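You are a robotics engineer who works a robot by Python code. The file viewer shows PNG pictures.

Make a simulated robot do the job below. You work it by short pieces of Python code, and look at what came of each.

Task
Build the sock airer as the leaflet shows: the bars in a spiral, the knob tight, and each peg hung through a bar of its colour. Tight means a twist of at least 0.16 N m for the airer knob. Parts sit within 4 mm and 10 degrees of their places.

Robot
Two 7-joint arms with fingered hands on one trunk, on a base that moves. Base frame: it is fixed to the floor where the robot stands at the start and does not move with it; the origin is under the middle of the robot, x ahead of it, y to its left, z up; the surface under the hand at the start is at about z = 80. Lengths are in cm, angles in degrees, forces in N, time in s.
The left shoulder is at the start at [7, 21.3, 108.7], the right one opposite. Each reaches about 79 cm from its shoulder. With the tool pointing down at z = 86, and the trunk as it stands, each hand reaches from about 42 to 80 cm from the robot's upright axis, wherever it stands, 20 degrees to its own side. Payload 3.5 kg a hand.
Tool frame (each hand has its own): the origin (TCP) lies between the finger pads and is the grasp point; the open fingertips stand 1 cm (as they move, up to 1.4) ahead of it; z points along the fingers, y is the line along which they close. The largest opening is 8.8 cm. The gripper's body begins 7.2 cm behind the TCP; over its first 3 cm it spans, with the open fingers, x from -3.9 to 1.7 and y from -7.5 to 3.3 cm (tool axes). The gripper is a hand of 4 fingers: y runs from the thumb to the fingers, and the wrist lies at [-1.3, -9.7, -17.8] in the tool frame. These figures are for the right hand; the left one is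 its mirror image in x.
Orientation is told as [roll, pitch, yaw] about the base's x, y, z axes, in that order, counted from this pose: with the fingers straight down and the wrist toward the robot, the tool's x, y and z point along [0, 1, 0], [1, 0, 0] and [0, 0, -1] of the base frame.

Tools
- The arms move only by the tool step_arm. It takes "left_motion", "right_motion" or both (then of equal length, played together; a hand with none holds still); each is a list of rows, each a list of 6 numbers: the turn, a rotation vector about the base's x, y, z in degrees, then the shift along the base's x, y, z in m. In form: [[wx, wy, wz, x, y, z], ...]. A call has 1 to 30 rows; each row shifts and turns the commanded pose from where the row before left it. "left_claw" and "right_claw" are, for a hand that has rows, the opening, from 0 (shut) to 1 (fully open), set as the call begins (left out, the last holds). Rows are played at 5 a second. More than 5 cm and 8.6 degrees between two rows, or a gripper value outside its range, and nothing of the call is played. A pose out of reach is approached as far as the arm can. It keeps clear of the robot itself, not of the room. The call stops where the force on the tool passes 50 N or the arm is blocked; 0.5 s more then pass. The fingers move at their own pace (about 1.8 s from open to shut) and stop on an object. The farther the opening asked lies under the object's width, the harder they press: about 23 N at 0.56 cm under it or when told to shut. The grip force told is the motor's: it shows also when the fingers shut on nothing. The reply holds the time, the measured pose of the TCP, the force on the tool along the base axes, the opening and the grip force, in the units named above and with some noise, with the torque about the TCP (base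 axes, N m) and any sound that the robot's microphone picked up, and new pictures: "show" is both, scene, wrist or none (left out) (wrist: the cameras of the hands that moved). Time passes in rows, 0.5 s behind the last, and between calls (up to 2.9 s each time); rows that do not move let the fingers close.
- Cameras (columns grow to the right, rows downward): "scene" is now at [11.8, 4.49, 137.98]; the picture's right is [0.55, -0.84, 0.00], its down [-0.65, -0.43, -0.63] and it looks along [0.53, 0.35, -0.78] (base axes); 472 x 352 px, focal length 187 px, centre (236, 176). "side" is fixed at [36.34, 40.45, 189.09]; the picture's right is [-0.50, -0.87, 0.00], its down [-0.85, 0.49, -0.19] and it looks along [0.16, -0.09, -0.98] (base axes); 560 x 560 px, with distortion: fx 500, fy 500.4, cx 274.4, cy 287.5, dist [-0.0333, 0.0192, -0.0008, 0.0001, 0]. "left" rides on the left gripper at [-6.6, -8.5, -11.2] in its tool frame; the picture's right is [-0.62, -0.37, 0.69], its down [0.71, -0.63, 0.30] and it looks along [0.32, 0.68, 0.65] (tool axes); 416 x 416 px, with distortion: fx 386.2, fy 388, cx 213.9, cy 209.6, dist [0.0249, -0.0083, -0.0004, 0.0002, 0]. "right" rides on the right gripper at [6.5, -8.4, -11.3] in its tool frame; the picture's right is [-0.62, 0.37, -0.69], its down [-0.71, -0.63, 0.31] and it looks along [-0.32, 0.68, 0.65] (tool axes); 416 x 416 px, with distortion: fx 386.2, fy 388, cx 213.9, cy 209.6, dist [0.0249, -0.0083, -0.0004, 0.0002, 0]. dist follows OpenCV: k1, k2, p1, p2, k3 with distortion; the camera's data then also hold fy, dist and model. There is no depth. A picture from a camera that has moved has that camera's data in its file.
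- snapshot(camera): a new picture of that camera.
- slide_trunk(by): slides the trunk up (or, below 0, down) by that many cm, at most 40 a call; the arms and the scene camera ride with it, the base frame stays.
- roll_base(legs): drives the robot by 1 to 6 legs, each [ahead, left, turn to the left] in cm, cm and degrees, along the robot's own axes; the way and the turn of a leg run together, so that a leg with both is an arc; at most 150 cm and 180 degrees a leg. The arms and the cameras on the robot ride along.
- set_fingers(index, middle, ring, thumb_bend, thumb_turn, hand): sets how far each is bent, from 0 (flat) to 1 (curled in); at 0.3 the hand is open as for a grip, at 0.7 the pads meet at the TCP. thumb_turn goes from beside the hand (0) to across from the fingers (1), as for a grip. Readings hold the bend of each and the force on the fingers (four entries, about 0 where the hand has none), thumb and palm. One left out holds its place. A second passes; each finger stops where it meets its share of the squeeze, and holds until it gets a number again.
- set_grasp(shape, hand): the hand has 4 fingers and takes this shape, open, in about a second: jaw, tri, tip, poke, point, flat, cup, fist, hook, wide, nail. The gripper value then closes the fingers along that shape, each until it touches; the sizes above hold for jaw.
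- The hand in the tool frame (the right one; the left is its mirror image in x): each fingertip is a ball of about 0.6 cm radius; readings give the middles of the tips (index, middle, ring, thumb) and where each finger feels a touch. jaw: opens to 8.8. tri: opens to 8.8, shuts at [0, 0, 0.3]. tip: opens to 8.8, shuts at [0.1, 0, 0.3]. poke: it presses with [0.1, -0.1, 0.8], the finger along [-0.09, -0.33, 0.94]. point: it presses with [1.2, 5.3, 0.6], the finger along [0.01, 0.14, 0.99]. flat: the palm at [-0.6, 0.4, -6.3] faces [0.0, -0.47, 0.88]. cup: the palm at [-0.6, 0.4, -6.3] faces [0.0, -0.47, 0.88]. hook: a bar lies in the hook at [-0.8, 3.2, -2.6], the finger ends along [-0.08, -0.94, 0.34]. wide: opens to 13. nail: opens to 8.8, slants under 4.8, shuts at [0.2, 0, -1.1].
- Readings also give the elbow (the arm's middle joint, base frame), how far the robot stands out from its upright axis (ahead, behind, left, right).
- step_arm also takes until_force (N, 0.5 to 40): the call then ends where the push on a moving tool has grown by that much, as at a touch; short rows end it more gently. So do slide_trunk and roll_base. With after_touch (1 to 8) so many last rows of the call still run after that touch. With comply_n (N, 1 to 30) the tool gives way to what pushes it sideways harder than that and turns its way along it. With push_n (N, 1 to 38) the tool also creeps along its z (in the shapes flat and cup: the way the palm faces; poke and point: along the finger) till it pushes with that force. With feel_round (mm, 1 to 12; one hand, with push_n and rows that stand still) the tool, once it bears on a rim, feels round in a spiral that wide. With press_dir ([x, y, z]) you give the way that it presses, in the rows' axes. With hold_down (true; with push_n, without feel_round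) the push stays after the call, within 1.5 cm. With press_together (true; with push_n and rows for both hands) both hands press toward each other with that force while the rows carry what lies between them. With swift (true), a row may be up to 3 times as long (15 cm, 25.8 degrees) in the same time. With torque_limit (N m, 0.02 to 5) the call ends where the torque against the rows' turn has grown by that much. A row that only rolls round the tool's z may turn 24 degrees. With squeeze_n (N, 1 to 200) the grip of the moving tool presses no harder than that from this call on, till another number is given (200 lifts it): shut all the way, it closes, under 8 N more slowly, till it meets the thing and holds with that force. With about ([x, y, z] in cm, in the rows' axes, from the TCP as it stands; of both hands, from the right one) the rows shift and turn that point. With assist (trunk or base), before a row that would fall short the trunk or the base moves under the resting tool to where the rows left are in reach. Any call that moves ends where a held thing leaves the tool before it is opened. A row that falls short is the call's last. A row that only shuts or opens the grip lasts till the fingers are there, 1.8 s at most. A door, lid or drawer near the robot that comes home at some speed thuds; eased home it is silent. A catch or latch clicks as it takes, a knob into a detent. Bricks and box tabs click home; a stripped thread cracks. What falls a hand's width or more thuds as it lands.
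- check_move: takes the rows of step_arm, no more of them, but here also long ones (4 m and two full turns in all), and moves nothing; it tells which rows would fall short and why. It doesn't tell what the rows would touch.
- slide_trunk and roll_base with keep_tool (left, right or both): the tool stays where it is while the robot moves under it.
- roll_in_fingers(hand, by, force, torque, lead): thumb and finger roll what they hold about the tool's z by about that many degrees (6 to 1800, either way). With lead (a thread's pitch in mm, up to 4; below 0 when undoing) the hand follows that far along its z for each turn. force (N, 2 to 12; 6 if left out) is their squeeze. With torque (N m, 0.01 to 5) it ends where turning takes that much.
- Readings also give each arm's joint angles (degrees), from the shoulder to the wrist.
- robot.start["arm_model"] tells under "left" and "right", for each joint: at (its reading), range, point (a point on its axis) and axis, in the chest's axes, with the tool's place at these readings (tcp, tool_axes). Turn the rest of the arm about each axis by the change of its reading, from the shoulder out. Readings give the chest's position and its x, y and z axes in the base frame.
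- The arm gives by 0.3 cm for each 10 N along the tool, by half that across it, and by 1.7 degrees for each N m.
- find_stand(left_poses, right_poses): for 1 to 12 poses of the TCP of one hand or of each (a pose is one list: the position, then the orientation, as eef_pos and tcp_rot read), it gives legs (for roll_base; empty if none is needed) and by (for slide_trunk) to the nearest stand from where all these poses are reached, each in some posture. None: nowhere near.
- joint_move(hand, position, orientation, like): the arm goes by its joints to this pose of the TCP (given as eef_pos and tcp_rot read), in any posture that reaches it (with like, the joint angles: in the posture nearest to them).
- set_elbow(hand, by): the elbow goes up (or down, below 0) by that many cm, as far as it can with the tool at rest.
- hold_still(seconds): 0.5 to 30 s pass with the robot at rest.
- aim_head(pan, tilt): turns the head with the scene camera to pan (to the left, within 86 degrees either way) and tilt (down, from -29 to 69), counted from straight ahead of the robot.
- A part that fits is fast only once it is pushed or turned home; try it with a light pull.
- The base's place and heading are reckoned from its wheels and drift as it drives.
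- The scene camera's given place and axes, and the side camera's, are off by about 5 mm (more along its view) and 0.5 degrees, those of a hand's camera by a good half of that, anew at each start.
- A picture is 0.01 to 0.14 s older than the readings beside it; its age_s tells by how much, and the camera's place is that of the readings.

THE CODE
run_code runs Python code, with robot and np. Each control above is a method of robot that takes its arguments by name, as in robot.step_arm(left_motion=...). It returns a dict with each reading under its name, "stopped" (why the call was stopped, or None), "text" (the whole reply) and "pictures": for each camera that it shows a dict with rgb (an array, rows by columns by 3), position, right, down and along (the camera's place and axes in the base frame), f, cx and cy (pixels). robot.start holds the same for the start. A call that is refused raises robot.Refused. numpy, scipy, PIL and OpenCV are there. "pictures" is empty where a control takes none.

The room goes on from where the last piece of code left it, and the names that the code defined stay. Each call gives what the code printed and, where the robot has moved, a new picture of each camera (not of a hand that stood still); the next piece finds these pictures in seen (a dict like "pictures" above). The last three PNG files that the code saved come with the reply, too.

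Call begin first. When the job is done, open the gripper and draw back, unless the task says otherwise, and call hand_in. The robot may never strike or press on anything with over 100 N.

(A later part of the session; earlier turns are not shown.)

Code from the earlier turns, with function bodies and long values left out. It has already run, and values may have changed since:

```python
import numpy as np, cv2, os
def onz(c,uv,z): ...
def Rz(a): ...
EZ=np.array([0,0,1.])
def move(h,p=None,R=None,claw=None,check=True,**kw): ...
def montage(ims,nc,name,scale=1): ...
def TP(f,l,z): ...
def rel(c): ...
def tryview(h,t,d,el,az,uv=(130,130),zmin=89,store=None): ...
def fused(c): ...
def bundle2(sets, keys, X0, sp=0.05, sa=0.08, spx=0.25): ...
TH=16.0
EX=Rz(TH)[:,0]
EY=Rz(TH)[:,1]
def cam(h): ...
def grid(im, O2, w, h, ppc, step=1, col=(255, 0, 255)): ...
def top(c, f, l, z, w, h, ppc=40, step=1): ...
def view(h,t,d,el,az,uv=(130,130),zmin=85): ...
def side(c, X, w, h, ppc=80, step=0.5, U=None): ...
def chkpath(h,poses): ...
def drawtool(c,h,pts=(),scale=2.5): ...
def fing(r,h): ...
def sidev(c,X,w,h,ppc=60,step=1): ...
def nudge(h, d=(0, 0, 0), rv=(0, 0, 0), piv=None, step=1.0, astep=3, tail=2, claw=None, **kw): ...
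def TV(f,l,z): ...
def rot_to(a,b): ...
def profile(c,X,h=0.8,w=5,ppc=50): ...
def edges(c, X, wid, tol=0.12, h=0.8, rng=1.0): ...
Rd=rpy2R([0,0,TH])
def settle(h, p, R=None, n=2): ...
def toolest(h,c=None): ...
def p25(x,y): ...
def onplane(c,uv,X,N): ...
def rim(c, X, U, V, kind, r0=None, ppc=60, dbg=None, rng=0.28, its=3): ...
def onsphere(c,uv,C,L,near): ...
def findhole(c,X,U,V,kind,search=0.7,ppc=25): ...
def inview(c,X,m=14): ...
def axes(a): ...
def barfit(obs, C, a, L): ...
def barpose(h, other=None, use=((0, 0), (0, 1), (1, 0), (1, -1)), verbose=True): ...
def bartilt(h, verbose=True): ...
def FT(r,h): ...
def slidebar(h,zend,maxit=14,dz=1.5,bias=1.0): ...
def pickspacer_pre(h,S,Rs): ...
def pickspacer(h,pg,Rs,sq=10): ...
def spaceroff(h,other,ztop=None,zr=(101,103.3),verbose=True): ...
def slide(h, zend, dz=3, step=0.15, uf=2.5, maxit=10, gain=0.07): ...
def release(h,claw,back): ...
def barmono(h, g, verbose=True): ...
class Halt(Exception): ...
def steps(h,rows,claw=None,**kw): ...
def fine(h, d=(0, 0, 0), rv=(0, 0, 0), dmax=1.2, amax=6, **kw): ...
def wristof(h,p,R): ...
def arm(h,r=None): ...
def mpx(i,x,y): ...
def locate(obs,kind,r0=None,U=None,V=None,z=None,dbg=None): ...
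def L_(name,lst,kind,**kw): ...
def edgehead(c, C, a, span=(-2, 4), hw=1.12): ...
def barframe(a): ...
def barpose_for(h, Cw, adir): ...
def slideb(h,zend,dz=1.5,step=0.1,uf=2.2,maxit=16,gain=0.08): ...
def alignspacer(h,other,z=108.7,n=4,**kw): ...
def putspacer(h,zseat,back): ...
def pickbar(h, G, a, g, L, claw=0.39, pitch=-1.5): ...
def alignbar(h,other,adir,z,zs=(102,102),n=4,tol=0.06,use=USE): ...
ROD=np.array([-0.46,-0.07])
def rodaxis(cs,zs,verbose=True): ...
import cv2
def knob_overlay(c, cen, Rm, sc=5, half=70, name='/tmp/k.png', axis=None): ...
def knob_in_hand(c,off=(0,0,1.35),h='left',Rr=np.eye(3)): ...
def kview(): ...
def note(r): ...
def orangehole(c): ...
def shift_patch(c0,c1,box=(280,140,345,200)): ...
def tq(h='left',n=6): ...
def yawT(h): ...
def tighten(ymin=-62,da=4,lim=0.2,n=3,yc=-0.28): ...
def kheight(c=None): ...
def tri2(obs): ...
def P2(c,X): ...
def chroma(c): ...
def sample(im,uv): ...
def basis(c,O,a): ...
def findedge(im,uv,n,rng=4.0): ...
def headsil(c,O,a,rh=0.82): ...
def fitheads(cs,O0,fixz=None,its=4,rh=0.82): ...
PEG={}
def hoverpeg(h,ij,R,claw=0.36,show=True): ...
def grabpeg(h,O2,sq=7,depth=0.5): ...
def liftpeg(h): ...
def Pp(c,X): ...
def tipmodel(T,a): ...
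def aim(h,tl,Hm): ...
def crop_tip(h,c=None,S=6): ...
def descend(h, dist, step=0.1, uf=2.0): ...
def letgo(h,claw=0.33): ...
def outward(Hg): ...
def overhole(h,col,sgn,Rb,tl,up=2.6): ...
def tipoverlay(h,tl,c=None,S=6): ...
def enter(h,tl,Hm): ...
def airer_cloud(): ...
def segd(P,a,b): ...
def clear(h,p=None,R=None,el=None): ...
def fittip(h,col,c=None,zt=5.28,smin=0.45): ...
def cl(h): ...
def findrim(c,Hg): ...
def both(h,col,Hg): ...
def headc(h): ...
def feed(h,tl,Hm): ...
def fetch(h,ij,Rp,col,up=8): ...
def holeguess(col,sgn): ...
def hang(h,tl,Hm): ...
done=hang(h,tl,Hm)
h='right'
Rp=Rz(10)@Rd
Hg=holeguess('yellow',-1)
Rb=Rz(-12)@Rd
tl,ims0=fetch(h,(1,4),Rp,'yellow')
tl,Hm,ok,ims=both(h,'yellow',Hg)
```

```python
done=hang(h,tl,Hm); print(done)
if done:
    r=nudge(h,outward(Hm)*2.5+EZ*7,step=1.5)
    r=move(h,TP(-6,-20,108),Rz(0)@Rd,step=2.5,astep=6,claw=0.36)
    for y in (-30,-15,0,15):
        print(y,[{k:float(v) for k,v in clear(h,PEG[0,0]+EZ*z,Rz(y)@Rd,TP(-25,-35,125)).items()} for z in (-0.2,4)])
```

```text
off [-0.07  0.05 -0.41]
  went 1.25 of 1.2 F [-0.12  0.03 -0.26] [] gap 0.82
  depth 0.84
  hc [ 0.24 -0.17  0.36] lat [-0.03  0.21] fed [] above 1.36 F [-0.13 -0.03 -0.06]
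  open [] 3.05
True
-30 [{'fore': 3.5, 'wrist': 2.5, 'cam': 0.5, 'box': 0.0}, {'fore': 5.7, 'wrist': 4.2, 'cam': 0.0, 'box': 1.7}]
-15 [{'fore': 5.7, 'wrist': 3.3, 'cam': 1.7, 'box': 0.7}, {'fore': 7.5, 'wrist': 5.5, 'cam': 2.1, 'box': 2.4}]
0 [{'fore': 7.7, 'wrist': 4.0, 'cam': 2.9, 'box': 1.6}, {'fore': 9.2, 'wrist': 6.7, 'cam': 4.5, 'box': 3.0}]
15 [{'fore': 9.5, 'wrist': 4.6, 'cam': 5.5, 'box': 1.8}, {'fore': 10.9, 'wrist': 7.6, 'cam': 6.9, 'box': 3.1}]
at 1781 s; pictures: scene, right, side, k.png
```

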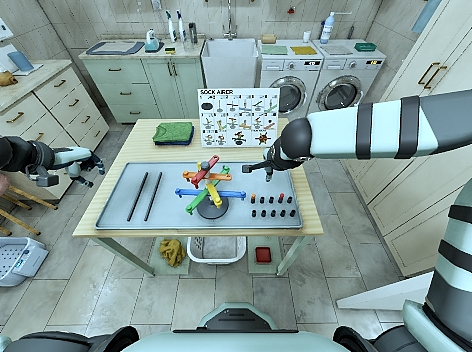

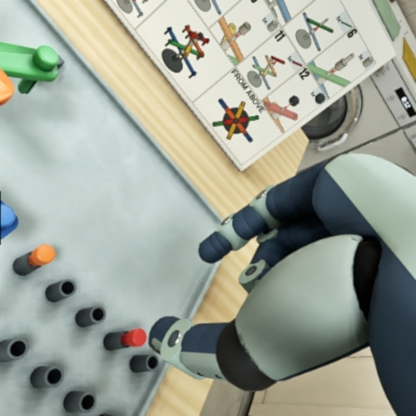

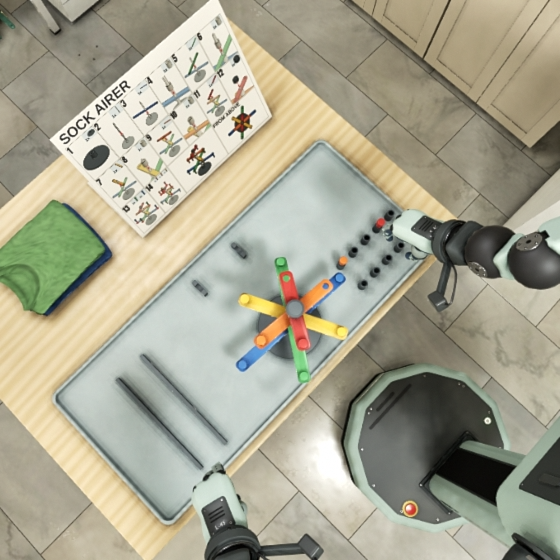

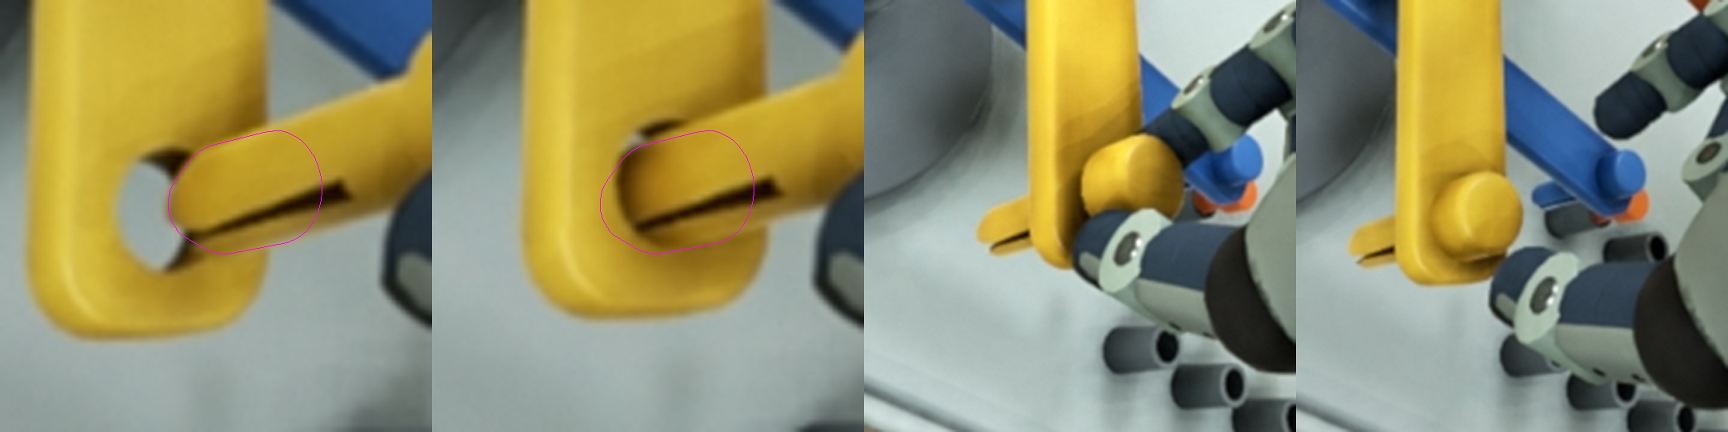

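```python
Rp=Rz(15)@Rd
Hg=holeguess('orange',-1); Rb=Rz(10)@Rd
print(chkpath(h,[(PEG[0,0]+EZ*10,Rp),(PEG[0,0],Rp),(PEG[0,0]+EZ*26,Rb),(Hg+EZ*10,Rb),(Hg+EZ*1.2,Rb)]).split('\n')[0][:200],[{k:float(v) for k,v in clear(h,Hg+EZ*z,Rb,TP(-25,-30,135)).items()} for z in (1.2,5)])
r=move(h,PEG[0,0]+EZ*15,Rp,step=2,astep=6,claw=0.36)
tl,ims0=fetch(h,(0,0),Rp,'orange')
if np.hypot(tl[0],tl[1]+0.15)>0.6: tl=np.array([0,-0.15,5.28])
r=move(h,PEG[0,0]+EZ*26,Rb,step=2.0,astep=5)
r=move(h,Hg+EZ*11,Rb,step=2,astep=5); print(cl(h))
r=move(h,Hg+EZ*4.3-Rb@tl,Rb,step=1.0,until_force=4,tail=4); print(cl(h))
tl,Hm,ok,ims=both(h,'orange',Hg)
print(ok); montage(ims0+ims,4,'/tmp/k.png',0.8)
```

```text
every row is in reach [{'fore': 13.4, 'wrist': 6.7, 'cam': 9.9, 'box': 0.2}, {'fore': 16.2, 'wrist': 9.0, 'cam': 12.7, 'box': 3.1}]
peg [  0.94 -17.74  86.05] res 0.46 tool [  1.12 -17.88  87.96] cmd [  0.94 -17.83  85.83]
{'fore': 10.0, 'wrist': 6.1, 'cam': 6.1, 'box': 1.9}
tips [[-0.01, 1.13, 0.37], [-0.72, -0.21, -4.84], [-2.21, -0.36, -5.46], [0.07, -1.35, 0.19]] ff [5.4, 0.0, 0.0, 0.1, 5.4, 0.0] gap 1.06 gf 5.8 {'right_touch': [[0.08, 0.75, 0.39], None, None, [0.09, -1.03, 0.17]]}
F [0.09 0.5  0.4 ] tool [  1.09 -17.81  85.83]
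tips [[-0.01, 1.13, 0.37], [-0.72, -0.21, -4.84], [-2.21, -0.36, -5.46], [0.07, -1.35, 0.19]] ff [5.2, 0.0, 0.0, 0.0, 5.2, 0.0] gap 1.05 gf 6.7 {'right_touch': [[0.05, 0.61, 0.36], None, None, [0.13, -1.0, 0.28]]}
[ 0.27 -0.38  5.28] [-0.06  0.34]
{'fore': 21.3, 'wrist': 13.9, 'cam': 17.7, 'box': 8.6}
{'fore': 20.0, 'wrist': 12.6, 'cam': 16.2, 'box': 7.4}
tip [ 0.34 -0.37  5.28] [-0.06  0.28] hole [ -1.16  -7.78 100.75] guess [ -1.07  -7.73 100.75] r 0.61 rms 0.006
True
at 1803 s; pictures: scene, right, side, k.png
```

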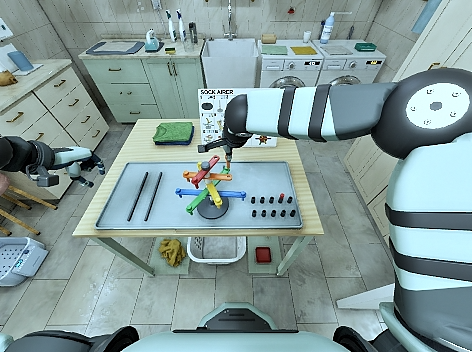

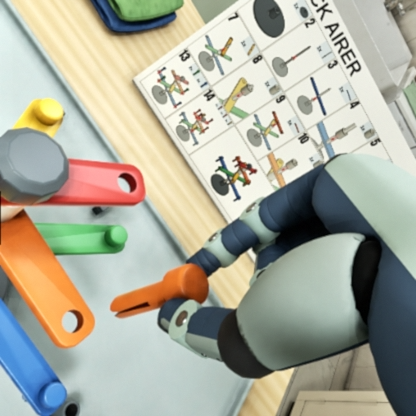

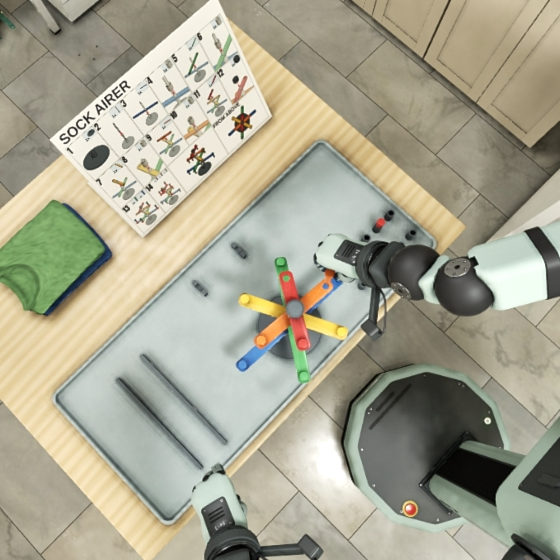

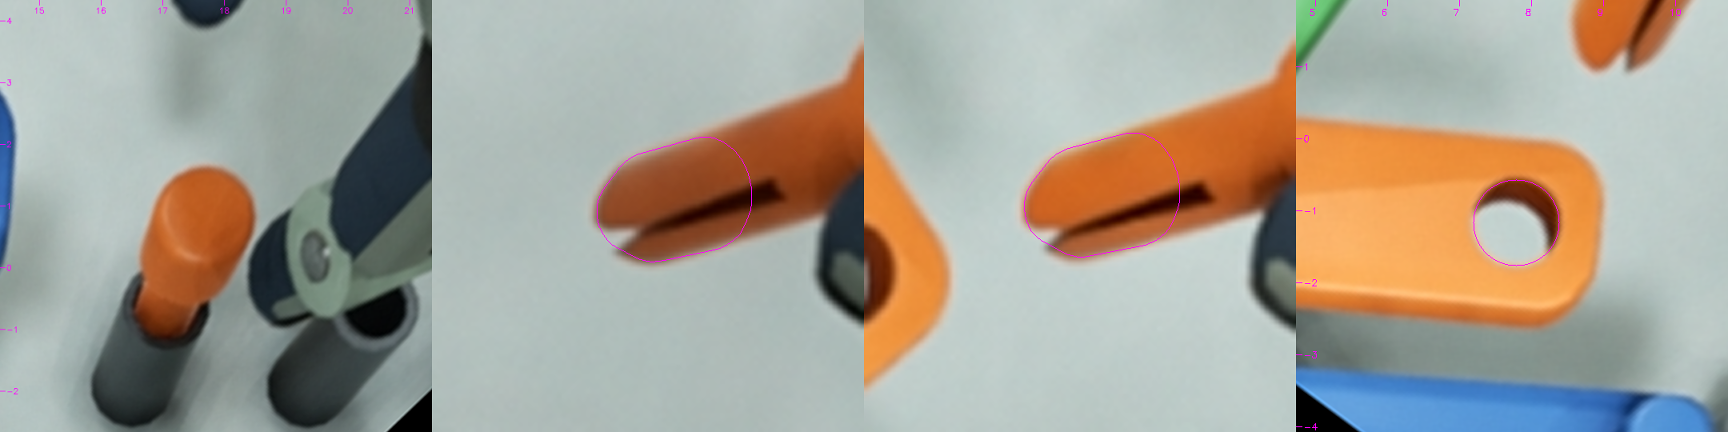

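```python
Rb=Rz(-15)@Rd
print(chkpath(h,[(Hm+EZ*4.3-Rb@tl,Rb),(Hg+EZ*1.2,Rb)]).split('\n')[0][:200],[{k:float(v) for k,v in clear(h,Hg+EZ*z,Rb).items()} for z in (1.2,5)])
r=move(h,Hm+EZ*4.3-Rb@tl,Rb,step=1.0,astep=4,tail=4)
tl,Hm,ok,ims=both(h,'orange',Hg)
montage(ims,2,'/tmp/k0.png',0.7)
if ok:
    done=hang(h,tl,Hm); print(done)
    if done:
        r=nudge(h,outward(Hm)*2.5+EZ*7,step=1.5)
        r=move(h,PEG[0,3]+EZ*20,Rz(15)@Rd,step=2.5,astep=6,claw=0.36)
```

```text
every row is in reach [{'fore': 11.8, 'wrist': 5.5, 'cam': 7.1, 'box': 2.1}, {'fore': 14.9, 'wrist': 8.1, 'cam': 10.7, 'box': 4.3}]
tip [ 0.46 -0.12  5.28] [-0.06  0.3 ] hole [ -1.23  -7.73 100.75] guess [ -1.07  -7.73 100.75] r 0.602 rms 0.006
  off [-0.08 -0.12 -0.31]
  went 0.66 of 1.2 F [ 0.22 -0.15  1.68] ["stopped in row 9 (right hand): the force on the tool changed by as much as was asked; the commanded pose now lies on the row's line, as far along as the tool got"] gap 1.22
  depth 0.33
False
at 1813 s; pictures: scene, right, side, k0.png, k.png
```

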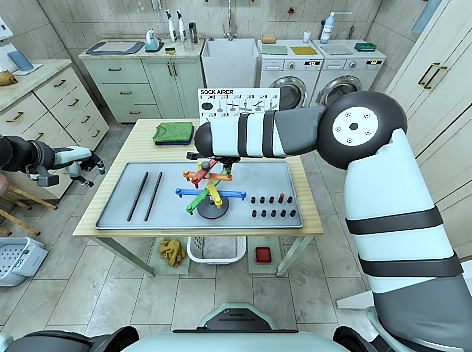

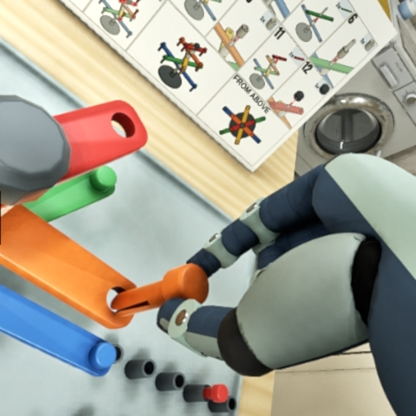

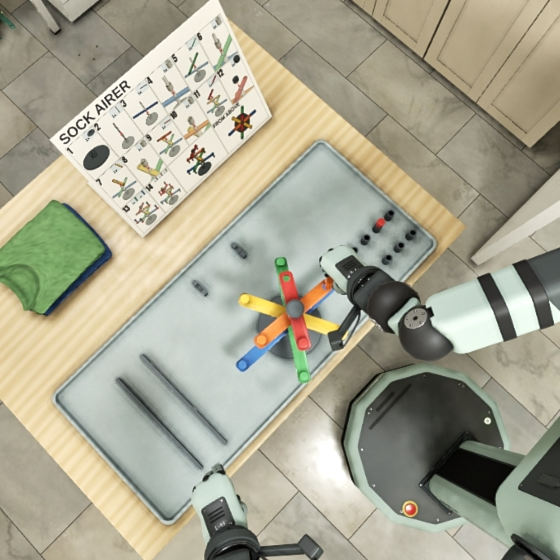

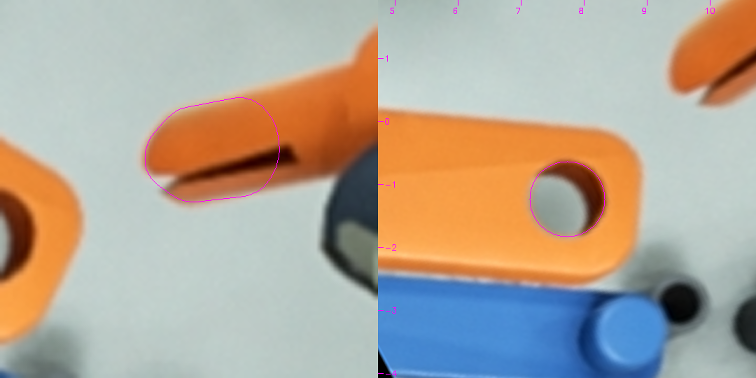

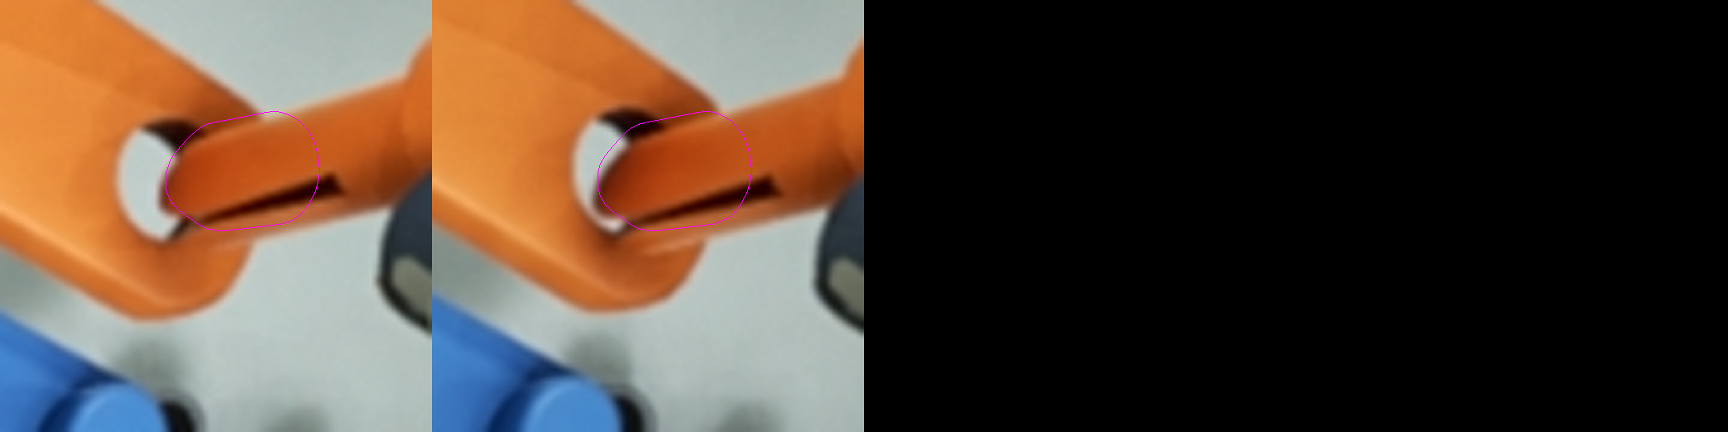

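```python
r=nudge(h,EZ*1.0,step=0.3,tail=1)
r=nudge(h,EZ*3.4,step=0.5,tail=5)
tl,Hm,ok,ims=both(h,'orange',Hg)
def approach(h,tl,Hm):
    d=aim(h,tl,Hm); assert -5.5<d[2]<-1.5,d
    r=fine(h,d-EZ*d[2],dmax=0.8,tail=1)
    r=nudge(h,EZ*(d[2]+0.4),step=0.3,until_force=2.5,tail=4)
    d=aim(h,tl,Hm); print('  off',np.round([d@EX,d@EY,d[2]],2))
    if np.hypot(d[0],d[1])>0.07: r=fine(h,(d-EZ*d[2])*0.8,dmax=0.4,tail=3)
    return tipoverlay(h,tl)
if ok: ims.append(approach(h,tl,Hm))
montage(ims,3,'/tmp/k.png')
```

```text
tip [ 0.42 -0.22  5.28] [-0.05  0.32] hole [ -1.22  -7.74 100.75] guess [ -1.07  -7.73 100.75] r 0.606 rms 0.008
  off [-0.06  0.13 -0.27]
at 1822 s; pictures: scene, right, side, k.png
```

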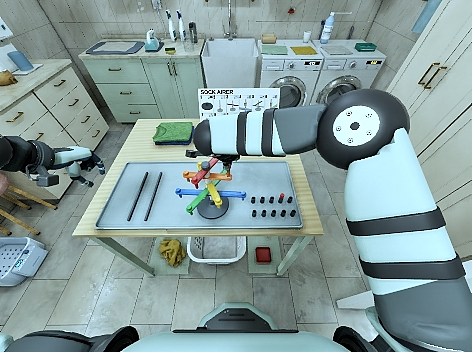

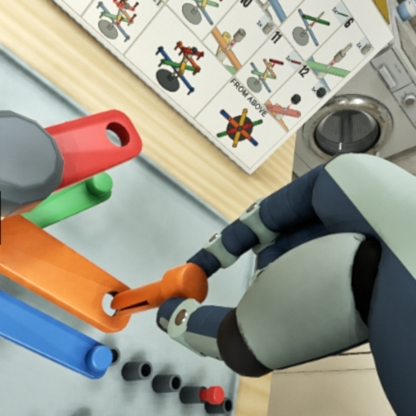

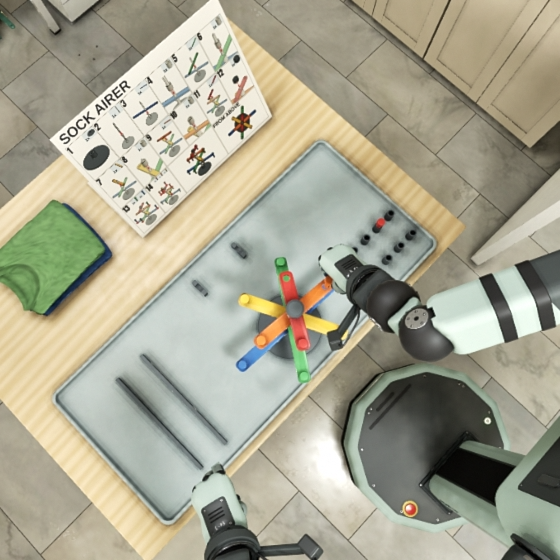

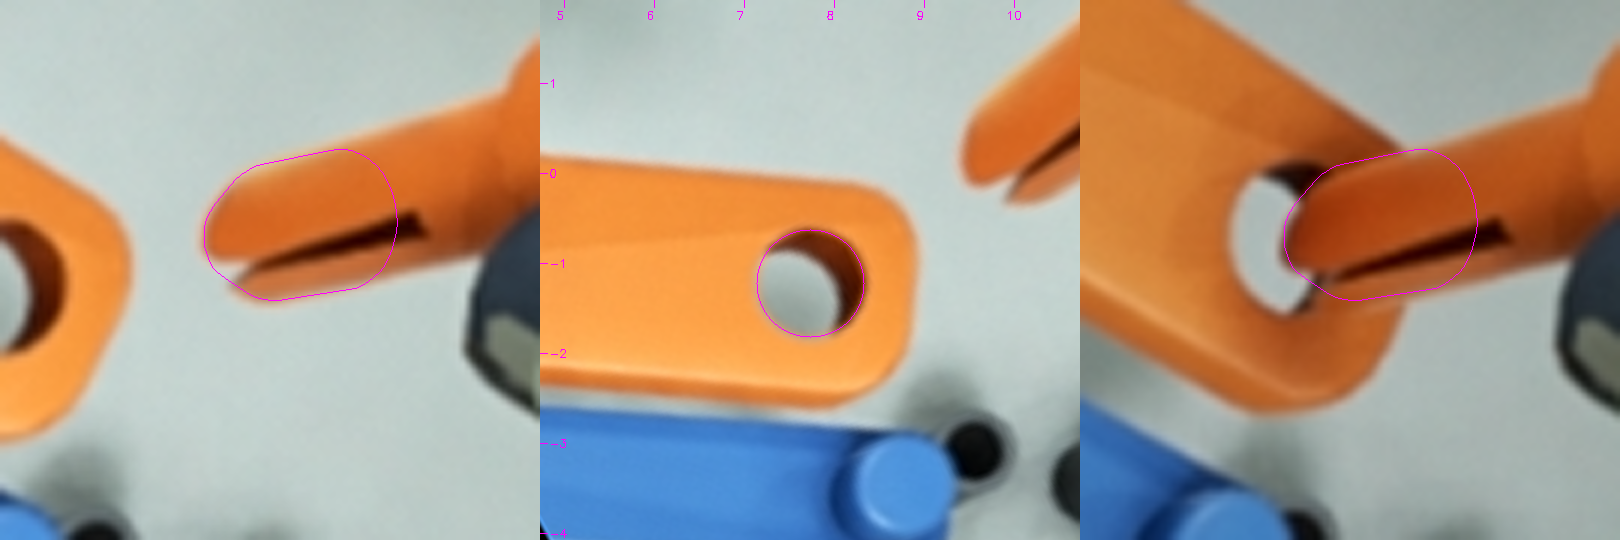

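```python
c=cam(h); q=Pp(c,Hm)[0]
d=np.array(onz(c,q+np.array([-0.8,-2.9]),Hm[2]))-np.array(onz(c,q,Hm[2])); print(d@EX,d@EY)
r=fine(h,d,dmax=0.3,tail=4)
ims=[tipoverlay(h,tl)]
went,F=descend(h,1.2)
ims.append(tipoverlay(h,tl))
p,R=toolest(h); print('depth',Hm[2]-(p+R@tl)[2])
montage(ims,2,'/tmp/k.png')
```

```text
0.11054922030416388 0.09466910933326846
  went 1.13 of 1.2 F [-0.18  0.17  0.3 ] [] gap 1.12
depth 0.8253159633560188
at 1827 s; pictures: scene, right, side, k.png
```

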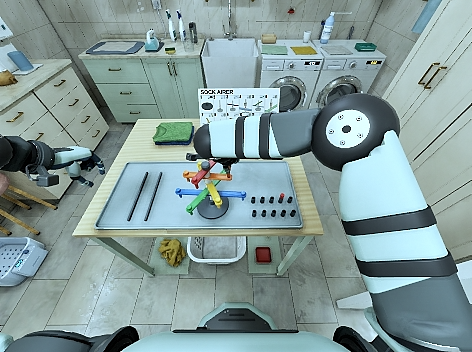

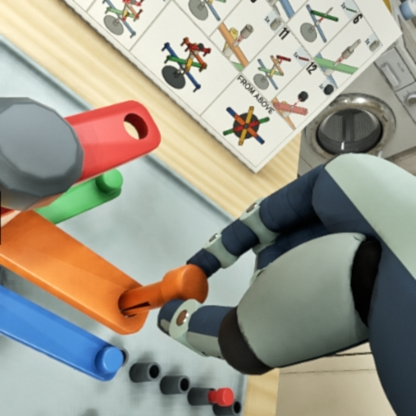

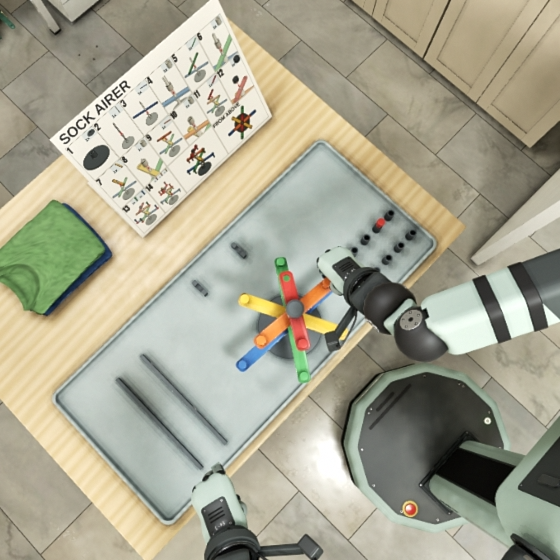

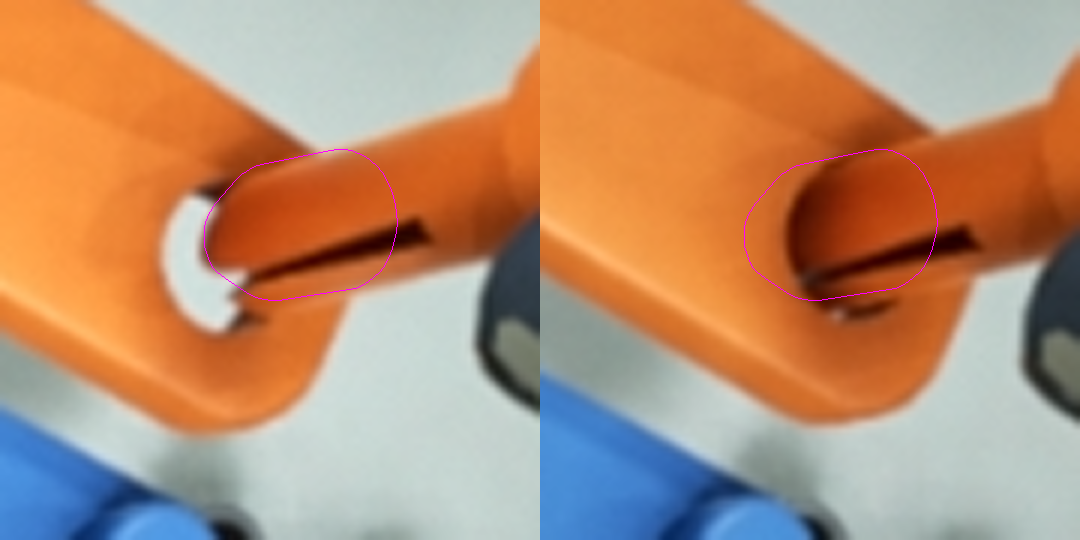

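```python
ab=feed(h,tl,Hm)
ims=[cam(h)['rgb'][200:400,60:260]]
if ab<1.45:
    letgo(h); c=cam(h); ims.append(c['rgb'][200:400,60:260])
    r=nudge(h,outward(Hm)*2.5+EZ*7,step=1.5)
    r=move(h,PEG[0,3]+EZ*20,Rz(15)@Rd,step=2.5,astep=6,claw=0.36)
montage(ims,2,'/tmp/k.png',3)
Hg=holeguess('red',-1)
for y in (30,45,55):
    Rb=Rz(y)@Rd
    print(y,chkpath(h,[(PEG[0,3]+EZ*30,Rb),(Hg+EZ*11,Rb),(Hg+EZ*1.2,Rb)]).split('\n')[0][:200],[{k:float(v) for k,v in clear(h,Hg+EZ*z,Rb,TP(-20,-30,135)).items()} for z in (1.2,5)])
```

```text
hc [ 0.17 -0.15  0.3 ] lat [-0.12  0.25] fed [] above 1.13 F [-0.07 -0.35  0.39]
  open [] 2.8
30 every row is in reach [{'fore': 13.6, 'wrist': 6.5, 'cam': 10.2, 'box': 2.2}, {'fore': 17.0, 'wrist': 9.9, 'cam': 13.7, 'box': 5.4}]
45 every row is in reach [{'fore': 14.2, 'wrist': 7.0, 'cam': 10.8, 'box': 2.5}, {'fore': 17.6, 'wrist': 10.3, 'cam': 14.2, 'box': 5.5}]
55 every row is in reach [{'fore': 14.6, 'wrist': 7.0, 'cam': 11.3, 'box': 2.5}, {'fore': 17.9, 'wrist': 10.5, 'cam': 14.6, 'box': 5.6}]
at 1840 s; pictures: scene, right, side, k.png
```

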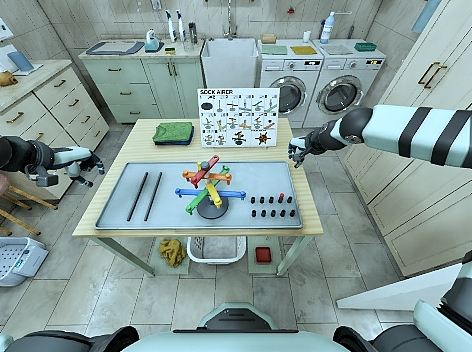

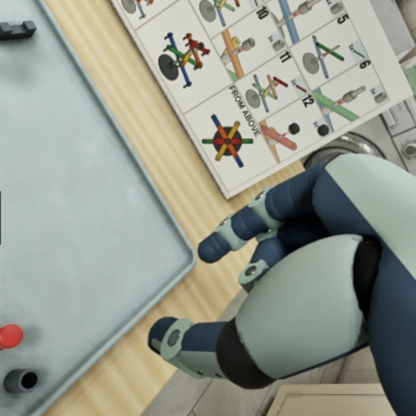

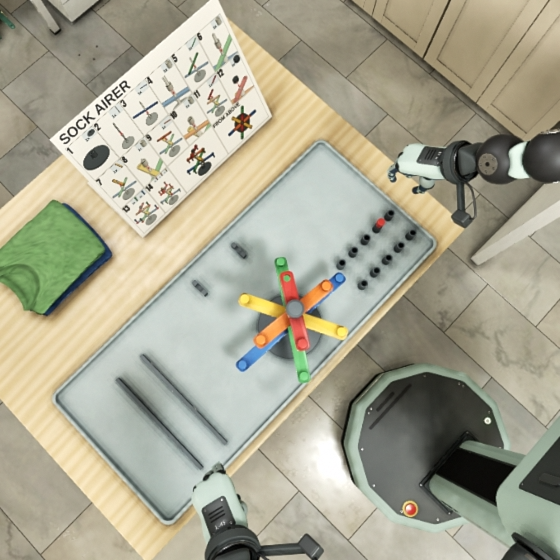

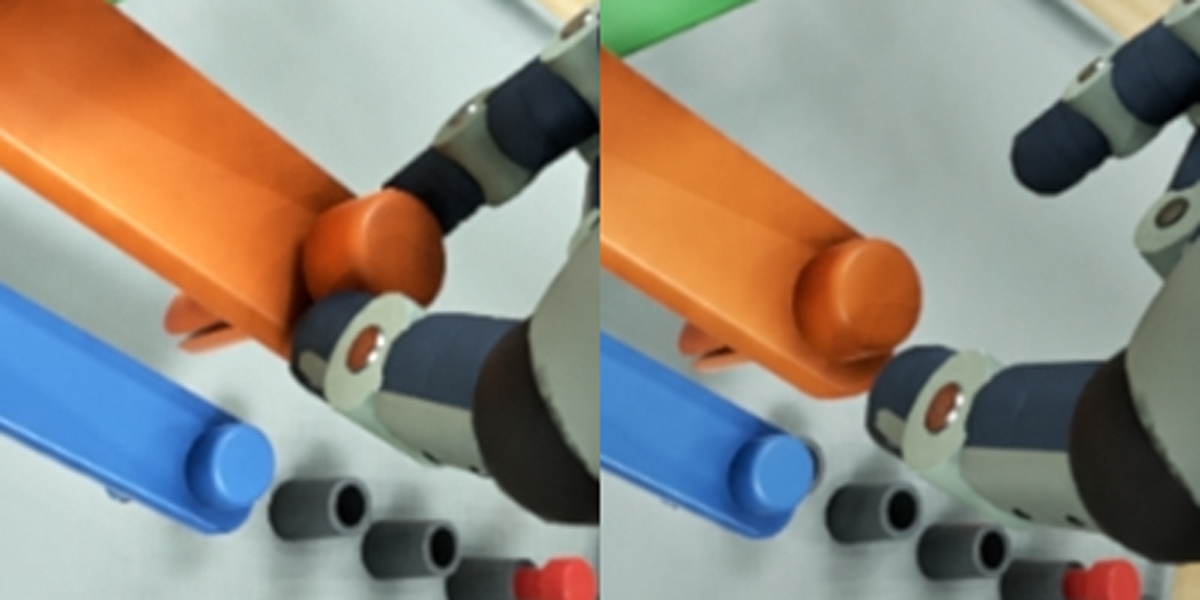

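```python
Rp=Rz(15)@Rd; Rb=Rz(45)@Rd
tl,ims0=fetch(h,(0,3),Rp,'red')
if np.hypot(tl[0],tl[1]+0.15)>0.6: tl=np.array([0,-0.15,5.28])
r=move(h,PEG[0,3]+EZ*29+TV(0,6,0),Rb,step=2.0,astep=5)
r=move(h,Hg+EZ*11.5,Rb,step=2,astep=5); print(cl(h))
r=move(h,Hg+EZ*4.3-Rb@tl,Rb,step=1.0,until_force=4,tail=4); print(cl(h))
tl,Hm,ok,ims=both(h,'red',Hg)
print(ok)
if ok: ims.append(approach(h,tl,Hm))
montage(ims,3,'/tmp/k.png')
```

```text
peg [  0.89 -29.86  86.05] res 0.41 tool [  1.09 -29.98  87.99] cmd [  0.94 -29.82  85.83]
{'fore': 20.9, 'wrist': 16.1, 'cam': 14.9, 'box': 13.6}
tips [[0.05, 1.05, 0.39], [-0.76, -0.35, -4.68], [-2.13, -0.51, -5.2], [0.02, -1.49, 0.25]] ff [3.9, 0.1, 0.0, 0.0, 3.9, 0.1] gap 0.86 gf 3.0 {'right_touch': [[-0.03, 0.67, 0.38], None, None, [-0.1, -0.99, 0.35]]}
F [ 0.24  0.2  -0.03] tool [  0.96 -29.69  85.87]
tips [[0.05, 1.05, 0.39], [-0.76, -0.35, -4.68], [-2.13, -0.51, -5.2], [0.03, -1.5, 0.36]] ff [4.1, 0.1, 0.0, 0.0, 3.8, 0.1] gap 1.09 gf 3.6 {'right_touch': [[0.03, 0.61, 0.44], None, None, [0.04, -0.98, 0.35]]}
[-0.05 -0.19  5.28] [-0.36  0.63]
{'fore': 23.5, 'wrist': 16.2, 'cam': 20.1, 'box': 11.7}
{'fore': 21.7, 'wrist': 14.5, 'cam': 18.4, 'box': 9.9}
tip [-0.09 -0.08  5.28] [-0.38  0.84] hole [  4.42  -3.27 104.3 ] guess [  4.31  -3.44 104.3 ] r 0.619 rms 0.011
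True
  off [-0.05  0.07 -0.38]
at 1867 s; pictures: scene, right, side, k.png
```

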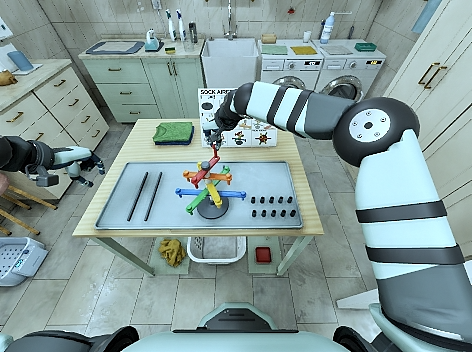

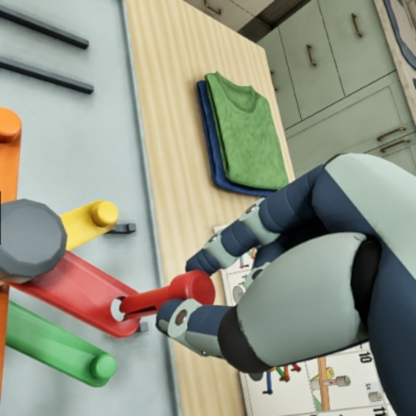

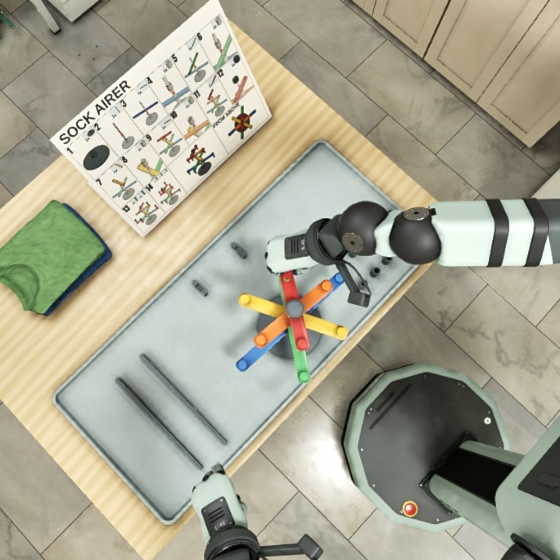

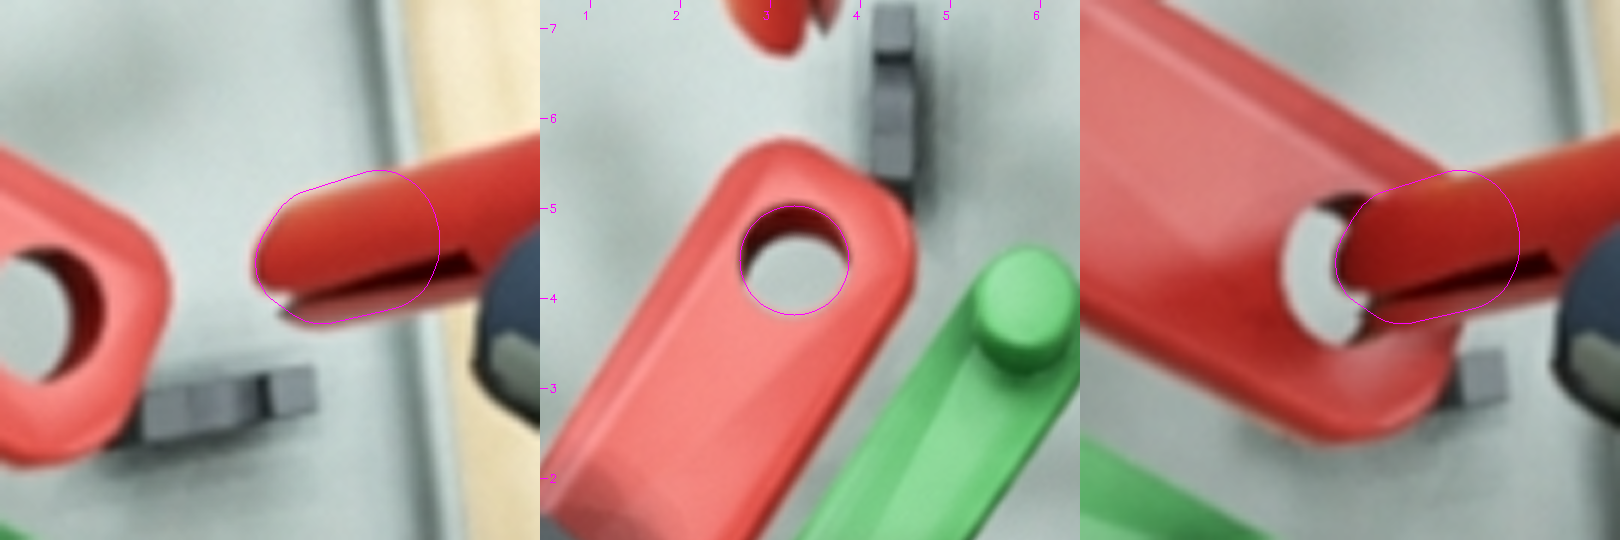

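```python
went,F=descend(h,1.2)
ims=[tipoverlay(h,tl)]
p,R=toolest(h); depth=Hm[2]-(p+R@tl)[2]; print('depth',depth)
box=(slice(200,400),slice(60,260))
if depth>0.5 and F[2]<1.0:
    ab=feed(h,tl,Hm); ims.append(cv2.resize(cam(h)['rgb'][box],(540,540),interpolation=cv2.INTER_CUBIC))
    if ab<1.45:
        letgo(h); ims.append(cv2.resize(cam(h)['rgb'][box],(540,540),interpolation=cv2.INTER_CUBIC))
        r=nudge(h,outward(Hm)*1.5+EZ*6,step=1.5)
        r=move(h,TP(0,-28,112),Rz(45)@Rd,step=2.5,astep=6)
montage(ims,3,'/tmp/k.png')
```

```text
went 1.25 of 1.2 F [-0.22  0.2  -0.05] [] gap 0.97
depth 0.8200188039402292
  hc [-0.04 -0.22  0.36] lat [ 0.02 -0.05] fed [] above 1.24 F [ 0.31  0.1  -0.4 ]
  open [] 2.99
at 1884 s; pictures: scene, right, side, k.png
```

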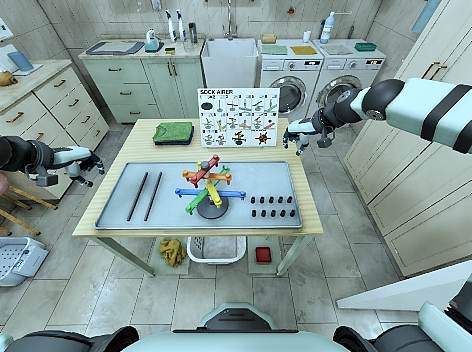

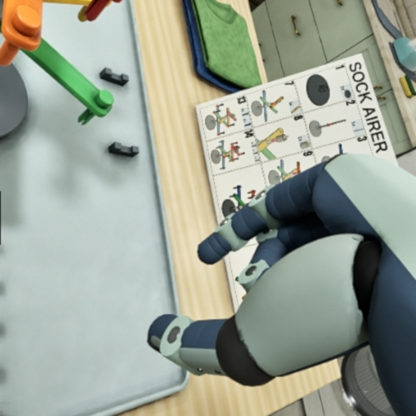

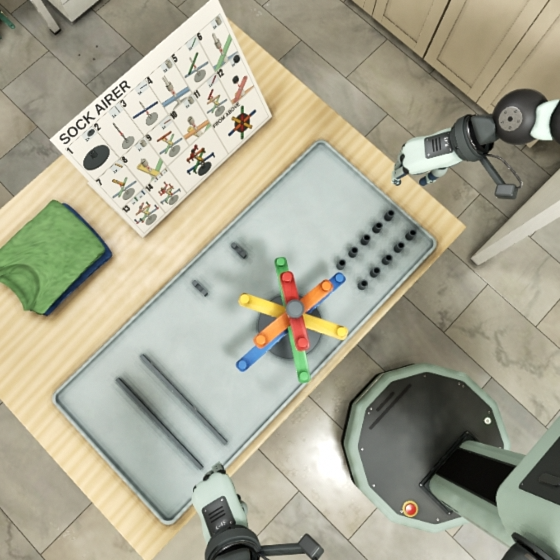

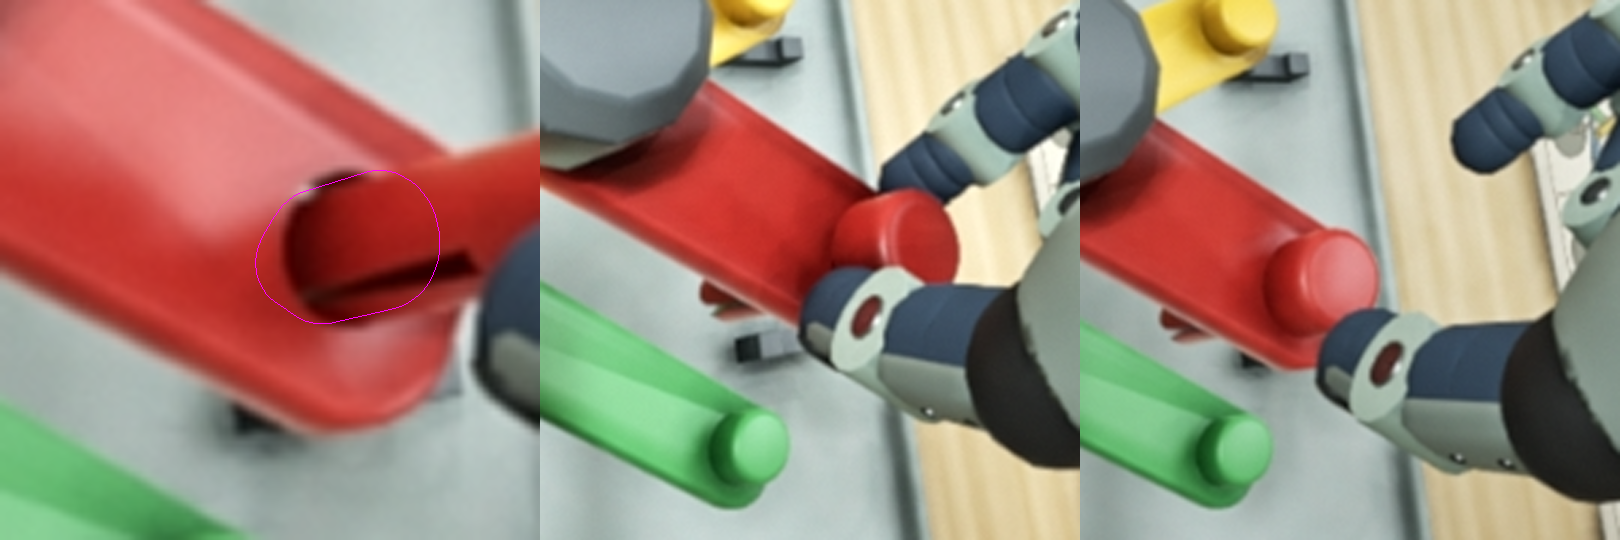

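```python
X=TP(ROD[0],ROD[1],97)
r=move('right',TP(-4,-34,104),Rz(55)@Rd,step=2.5,astep=6)
cR=view('right',X,42,6,TH+72,(125,135),zmin=88)
r=move('left',TP(-8,32,108),Rz(-40)@Rd,step=2.5,astep=6)
cL=view('left',X,42,6,TH-72,(125,135),zmin=88)
print(cl('right'),cl('left'))
ims=[]
for c in (cR,cL):
    if c is not None: ims.append(sidev(c,TP(ROD[0],ROD[1],95),26,28,ppc=34,step=2))
montage(ims,2,'/tmp/k.png')
```

```text
[ -3.29 -28.31  98.74] [ -6.89 -39.77  95.47] ok 97.2
[-3.42 28.06 98.58] [  6.91 -38.42 -64.5 ] ok 97.0
{'fore': 31.6, 'wrist': 23.5, 'cam': 28.9, 'box': 16.7} {'fore': 32.0, 'wrist': 23.8, 'cam': 30.1, 'box': 17.2}
at 1893 s; pictures: scene, right, left, side, k.png
```

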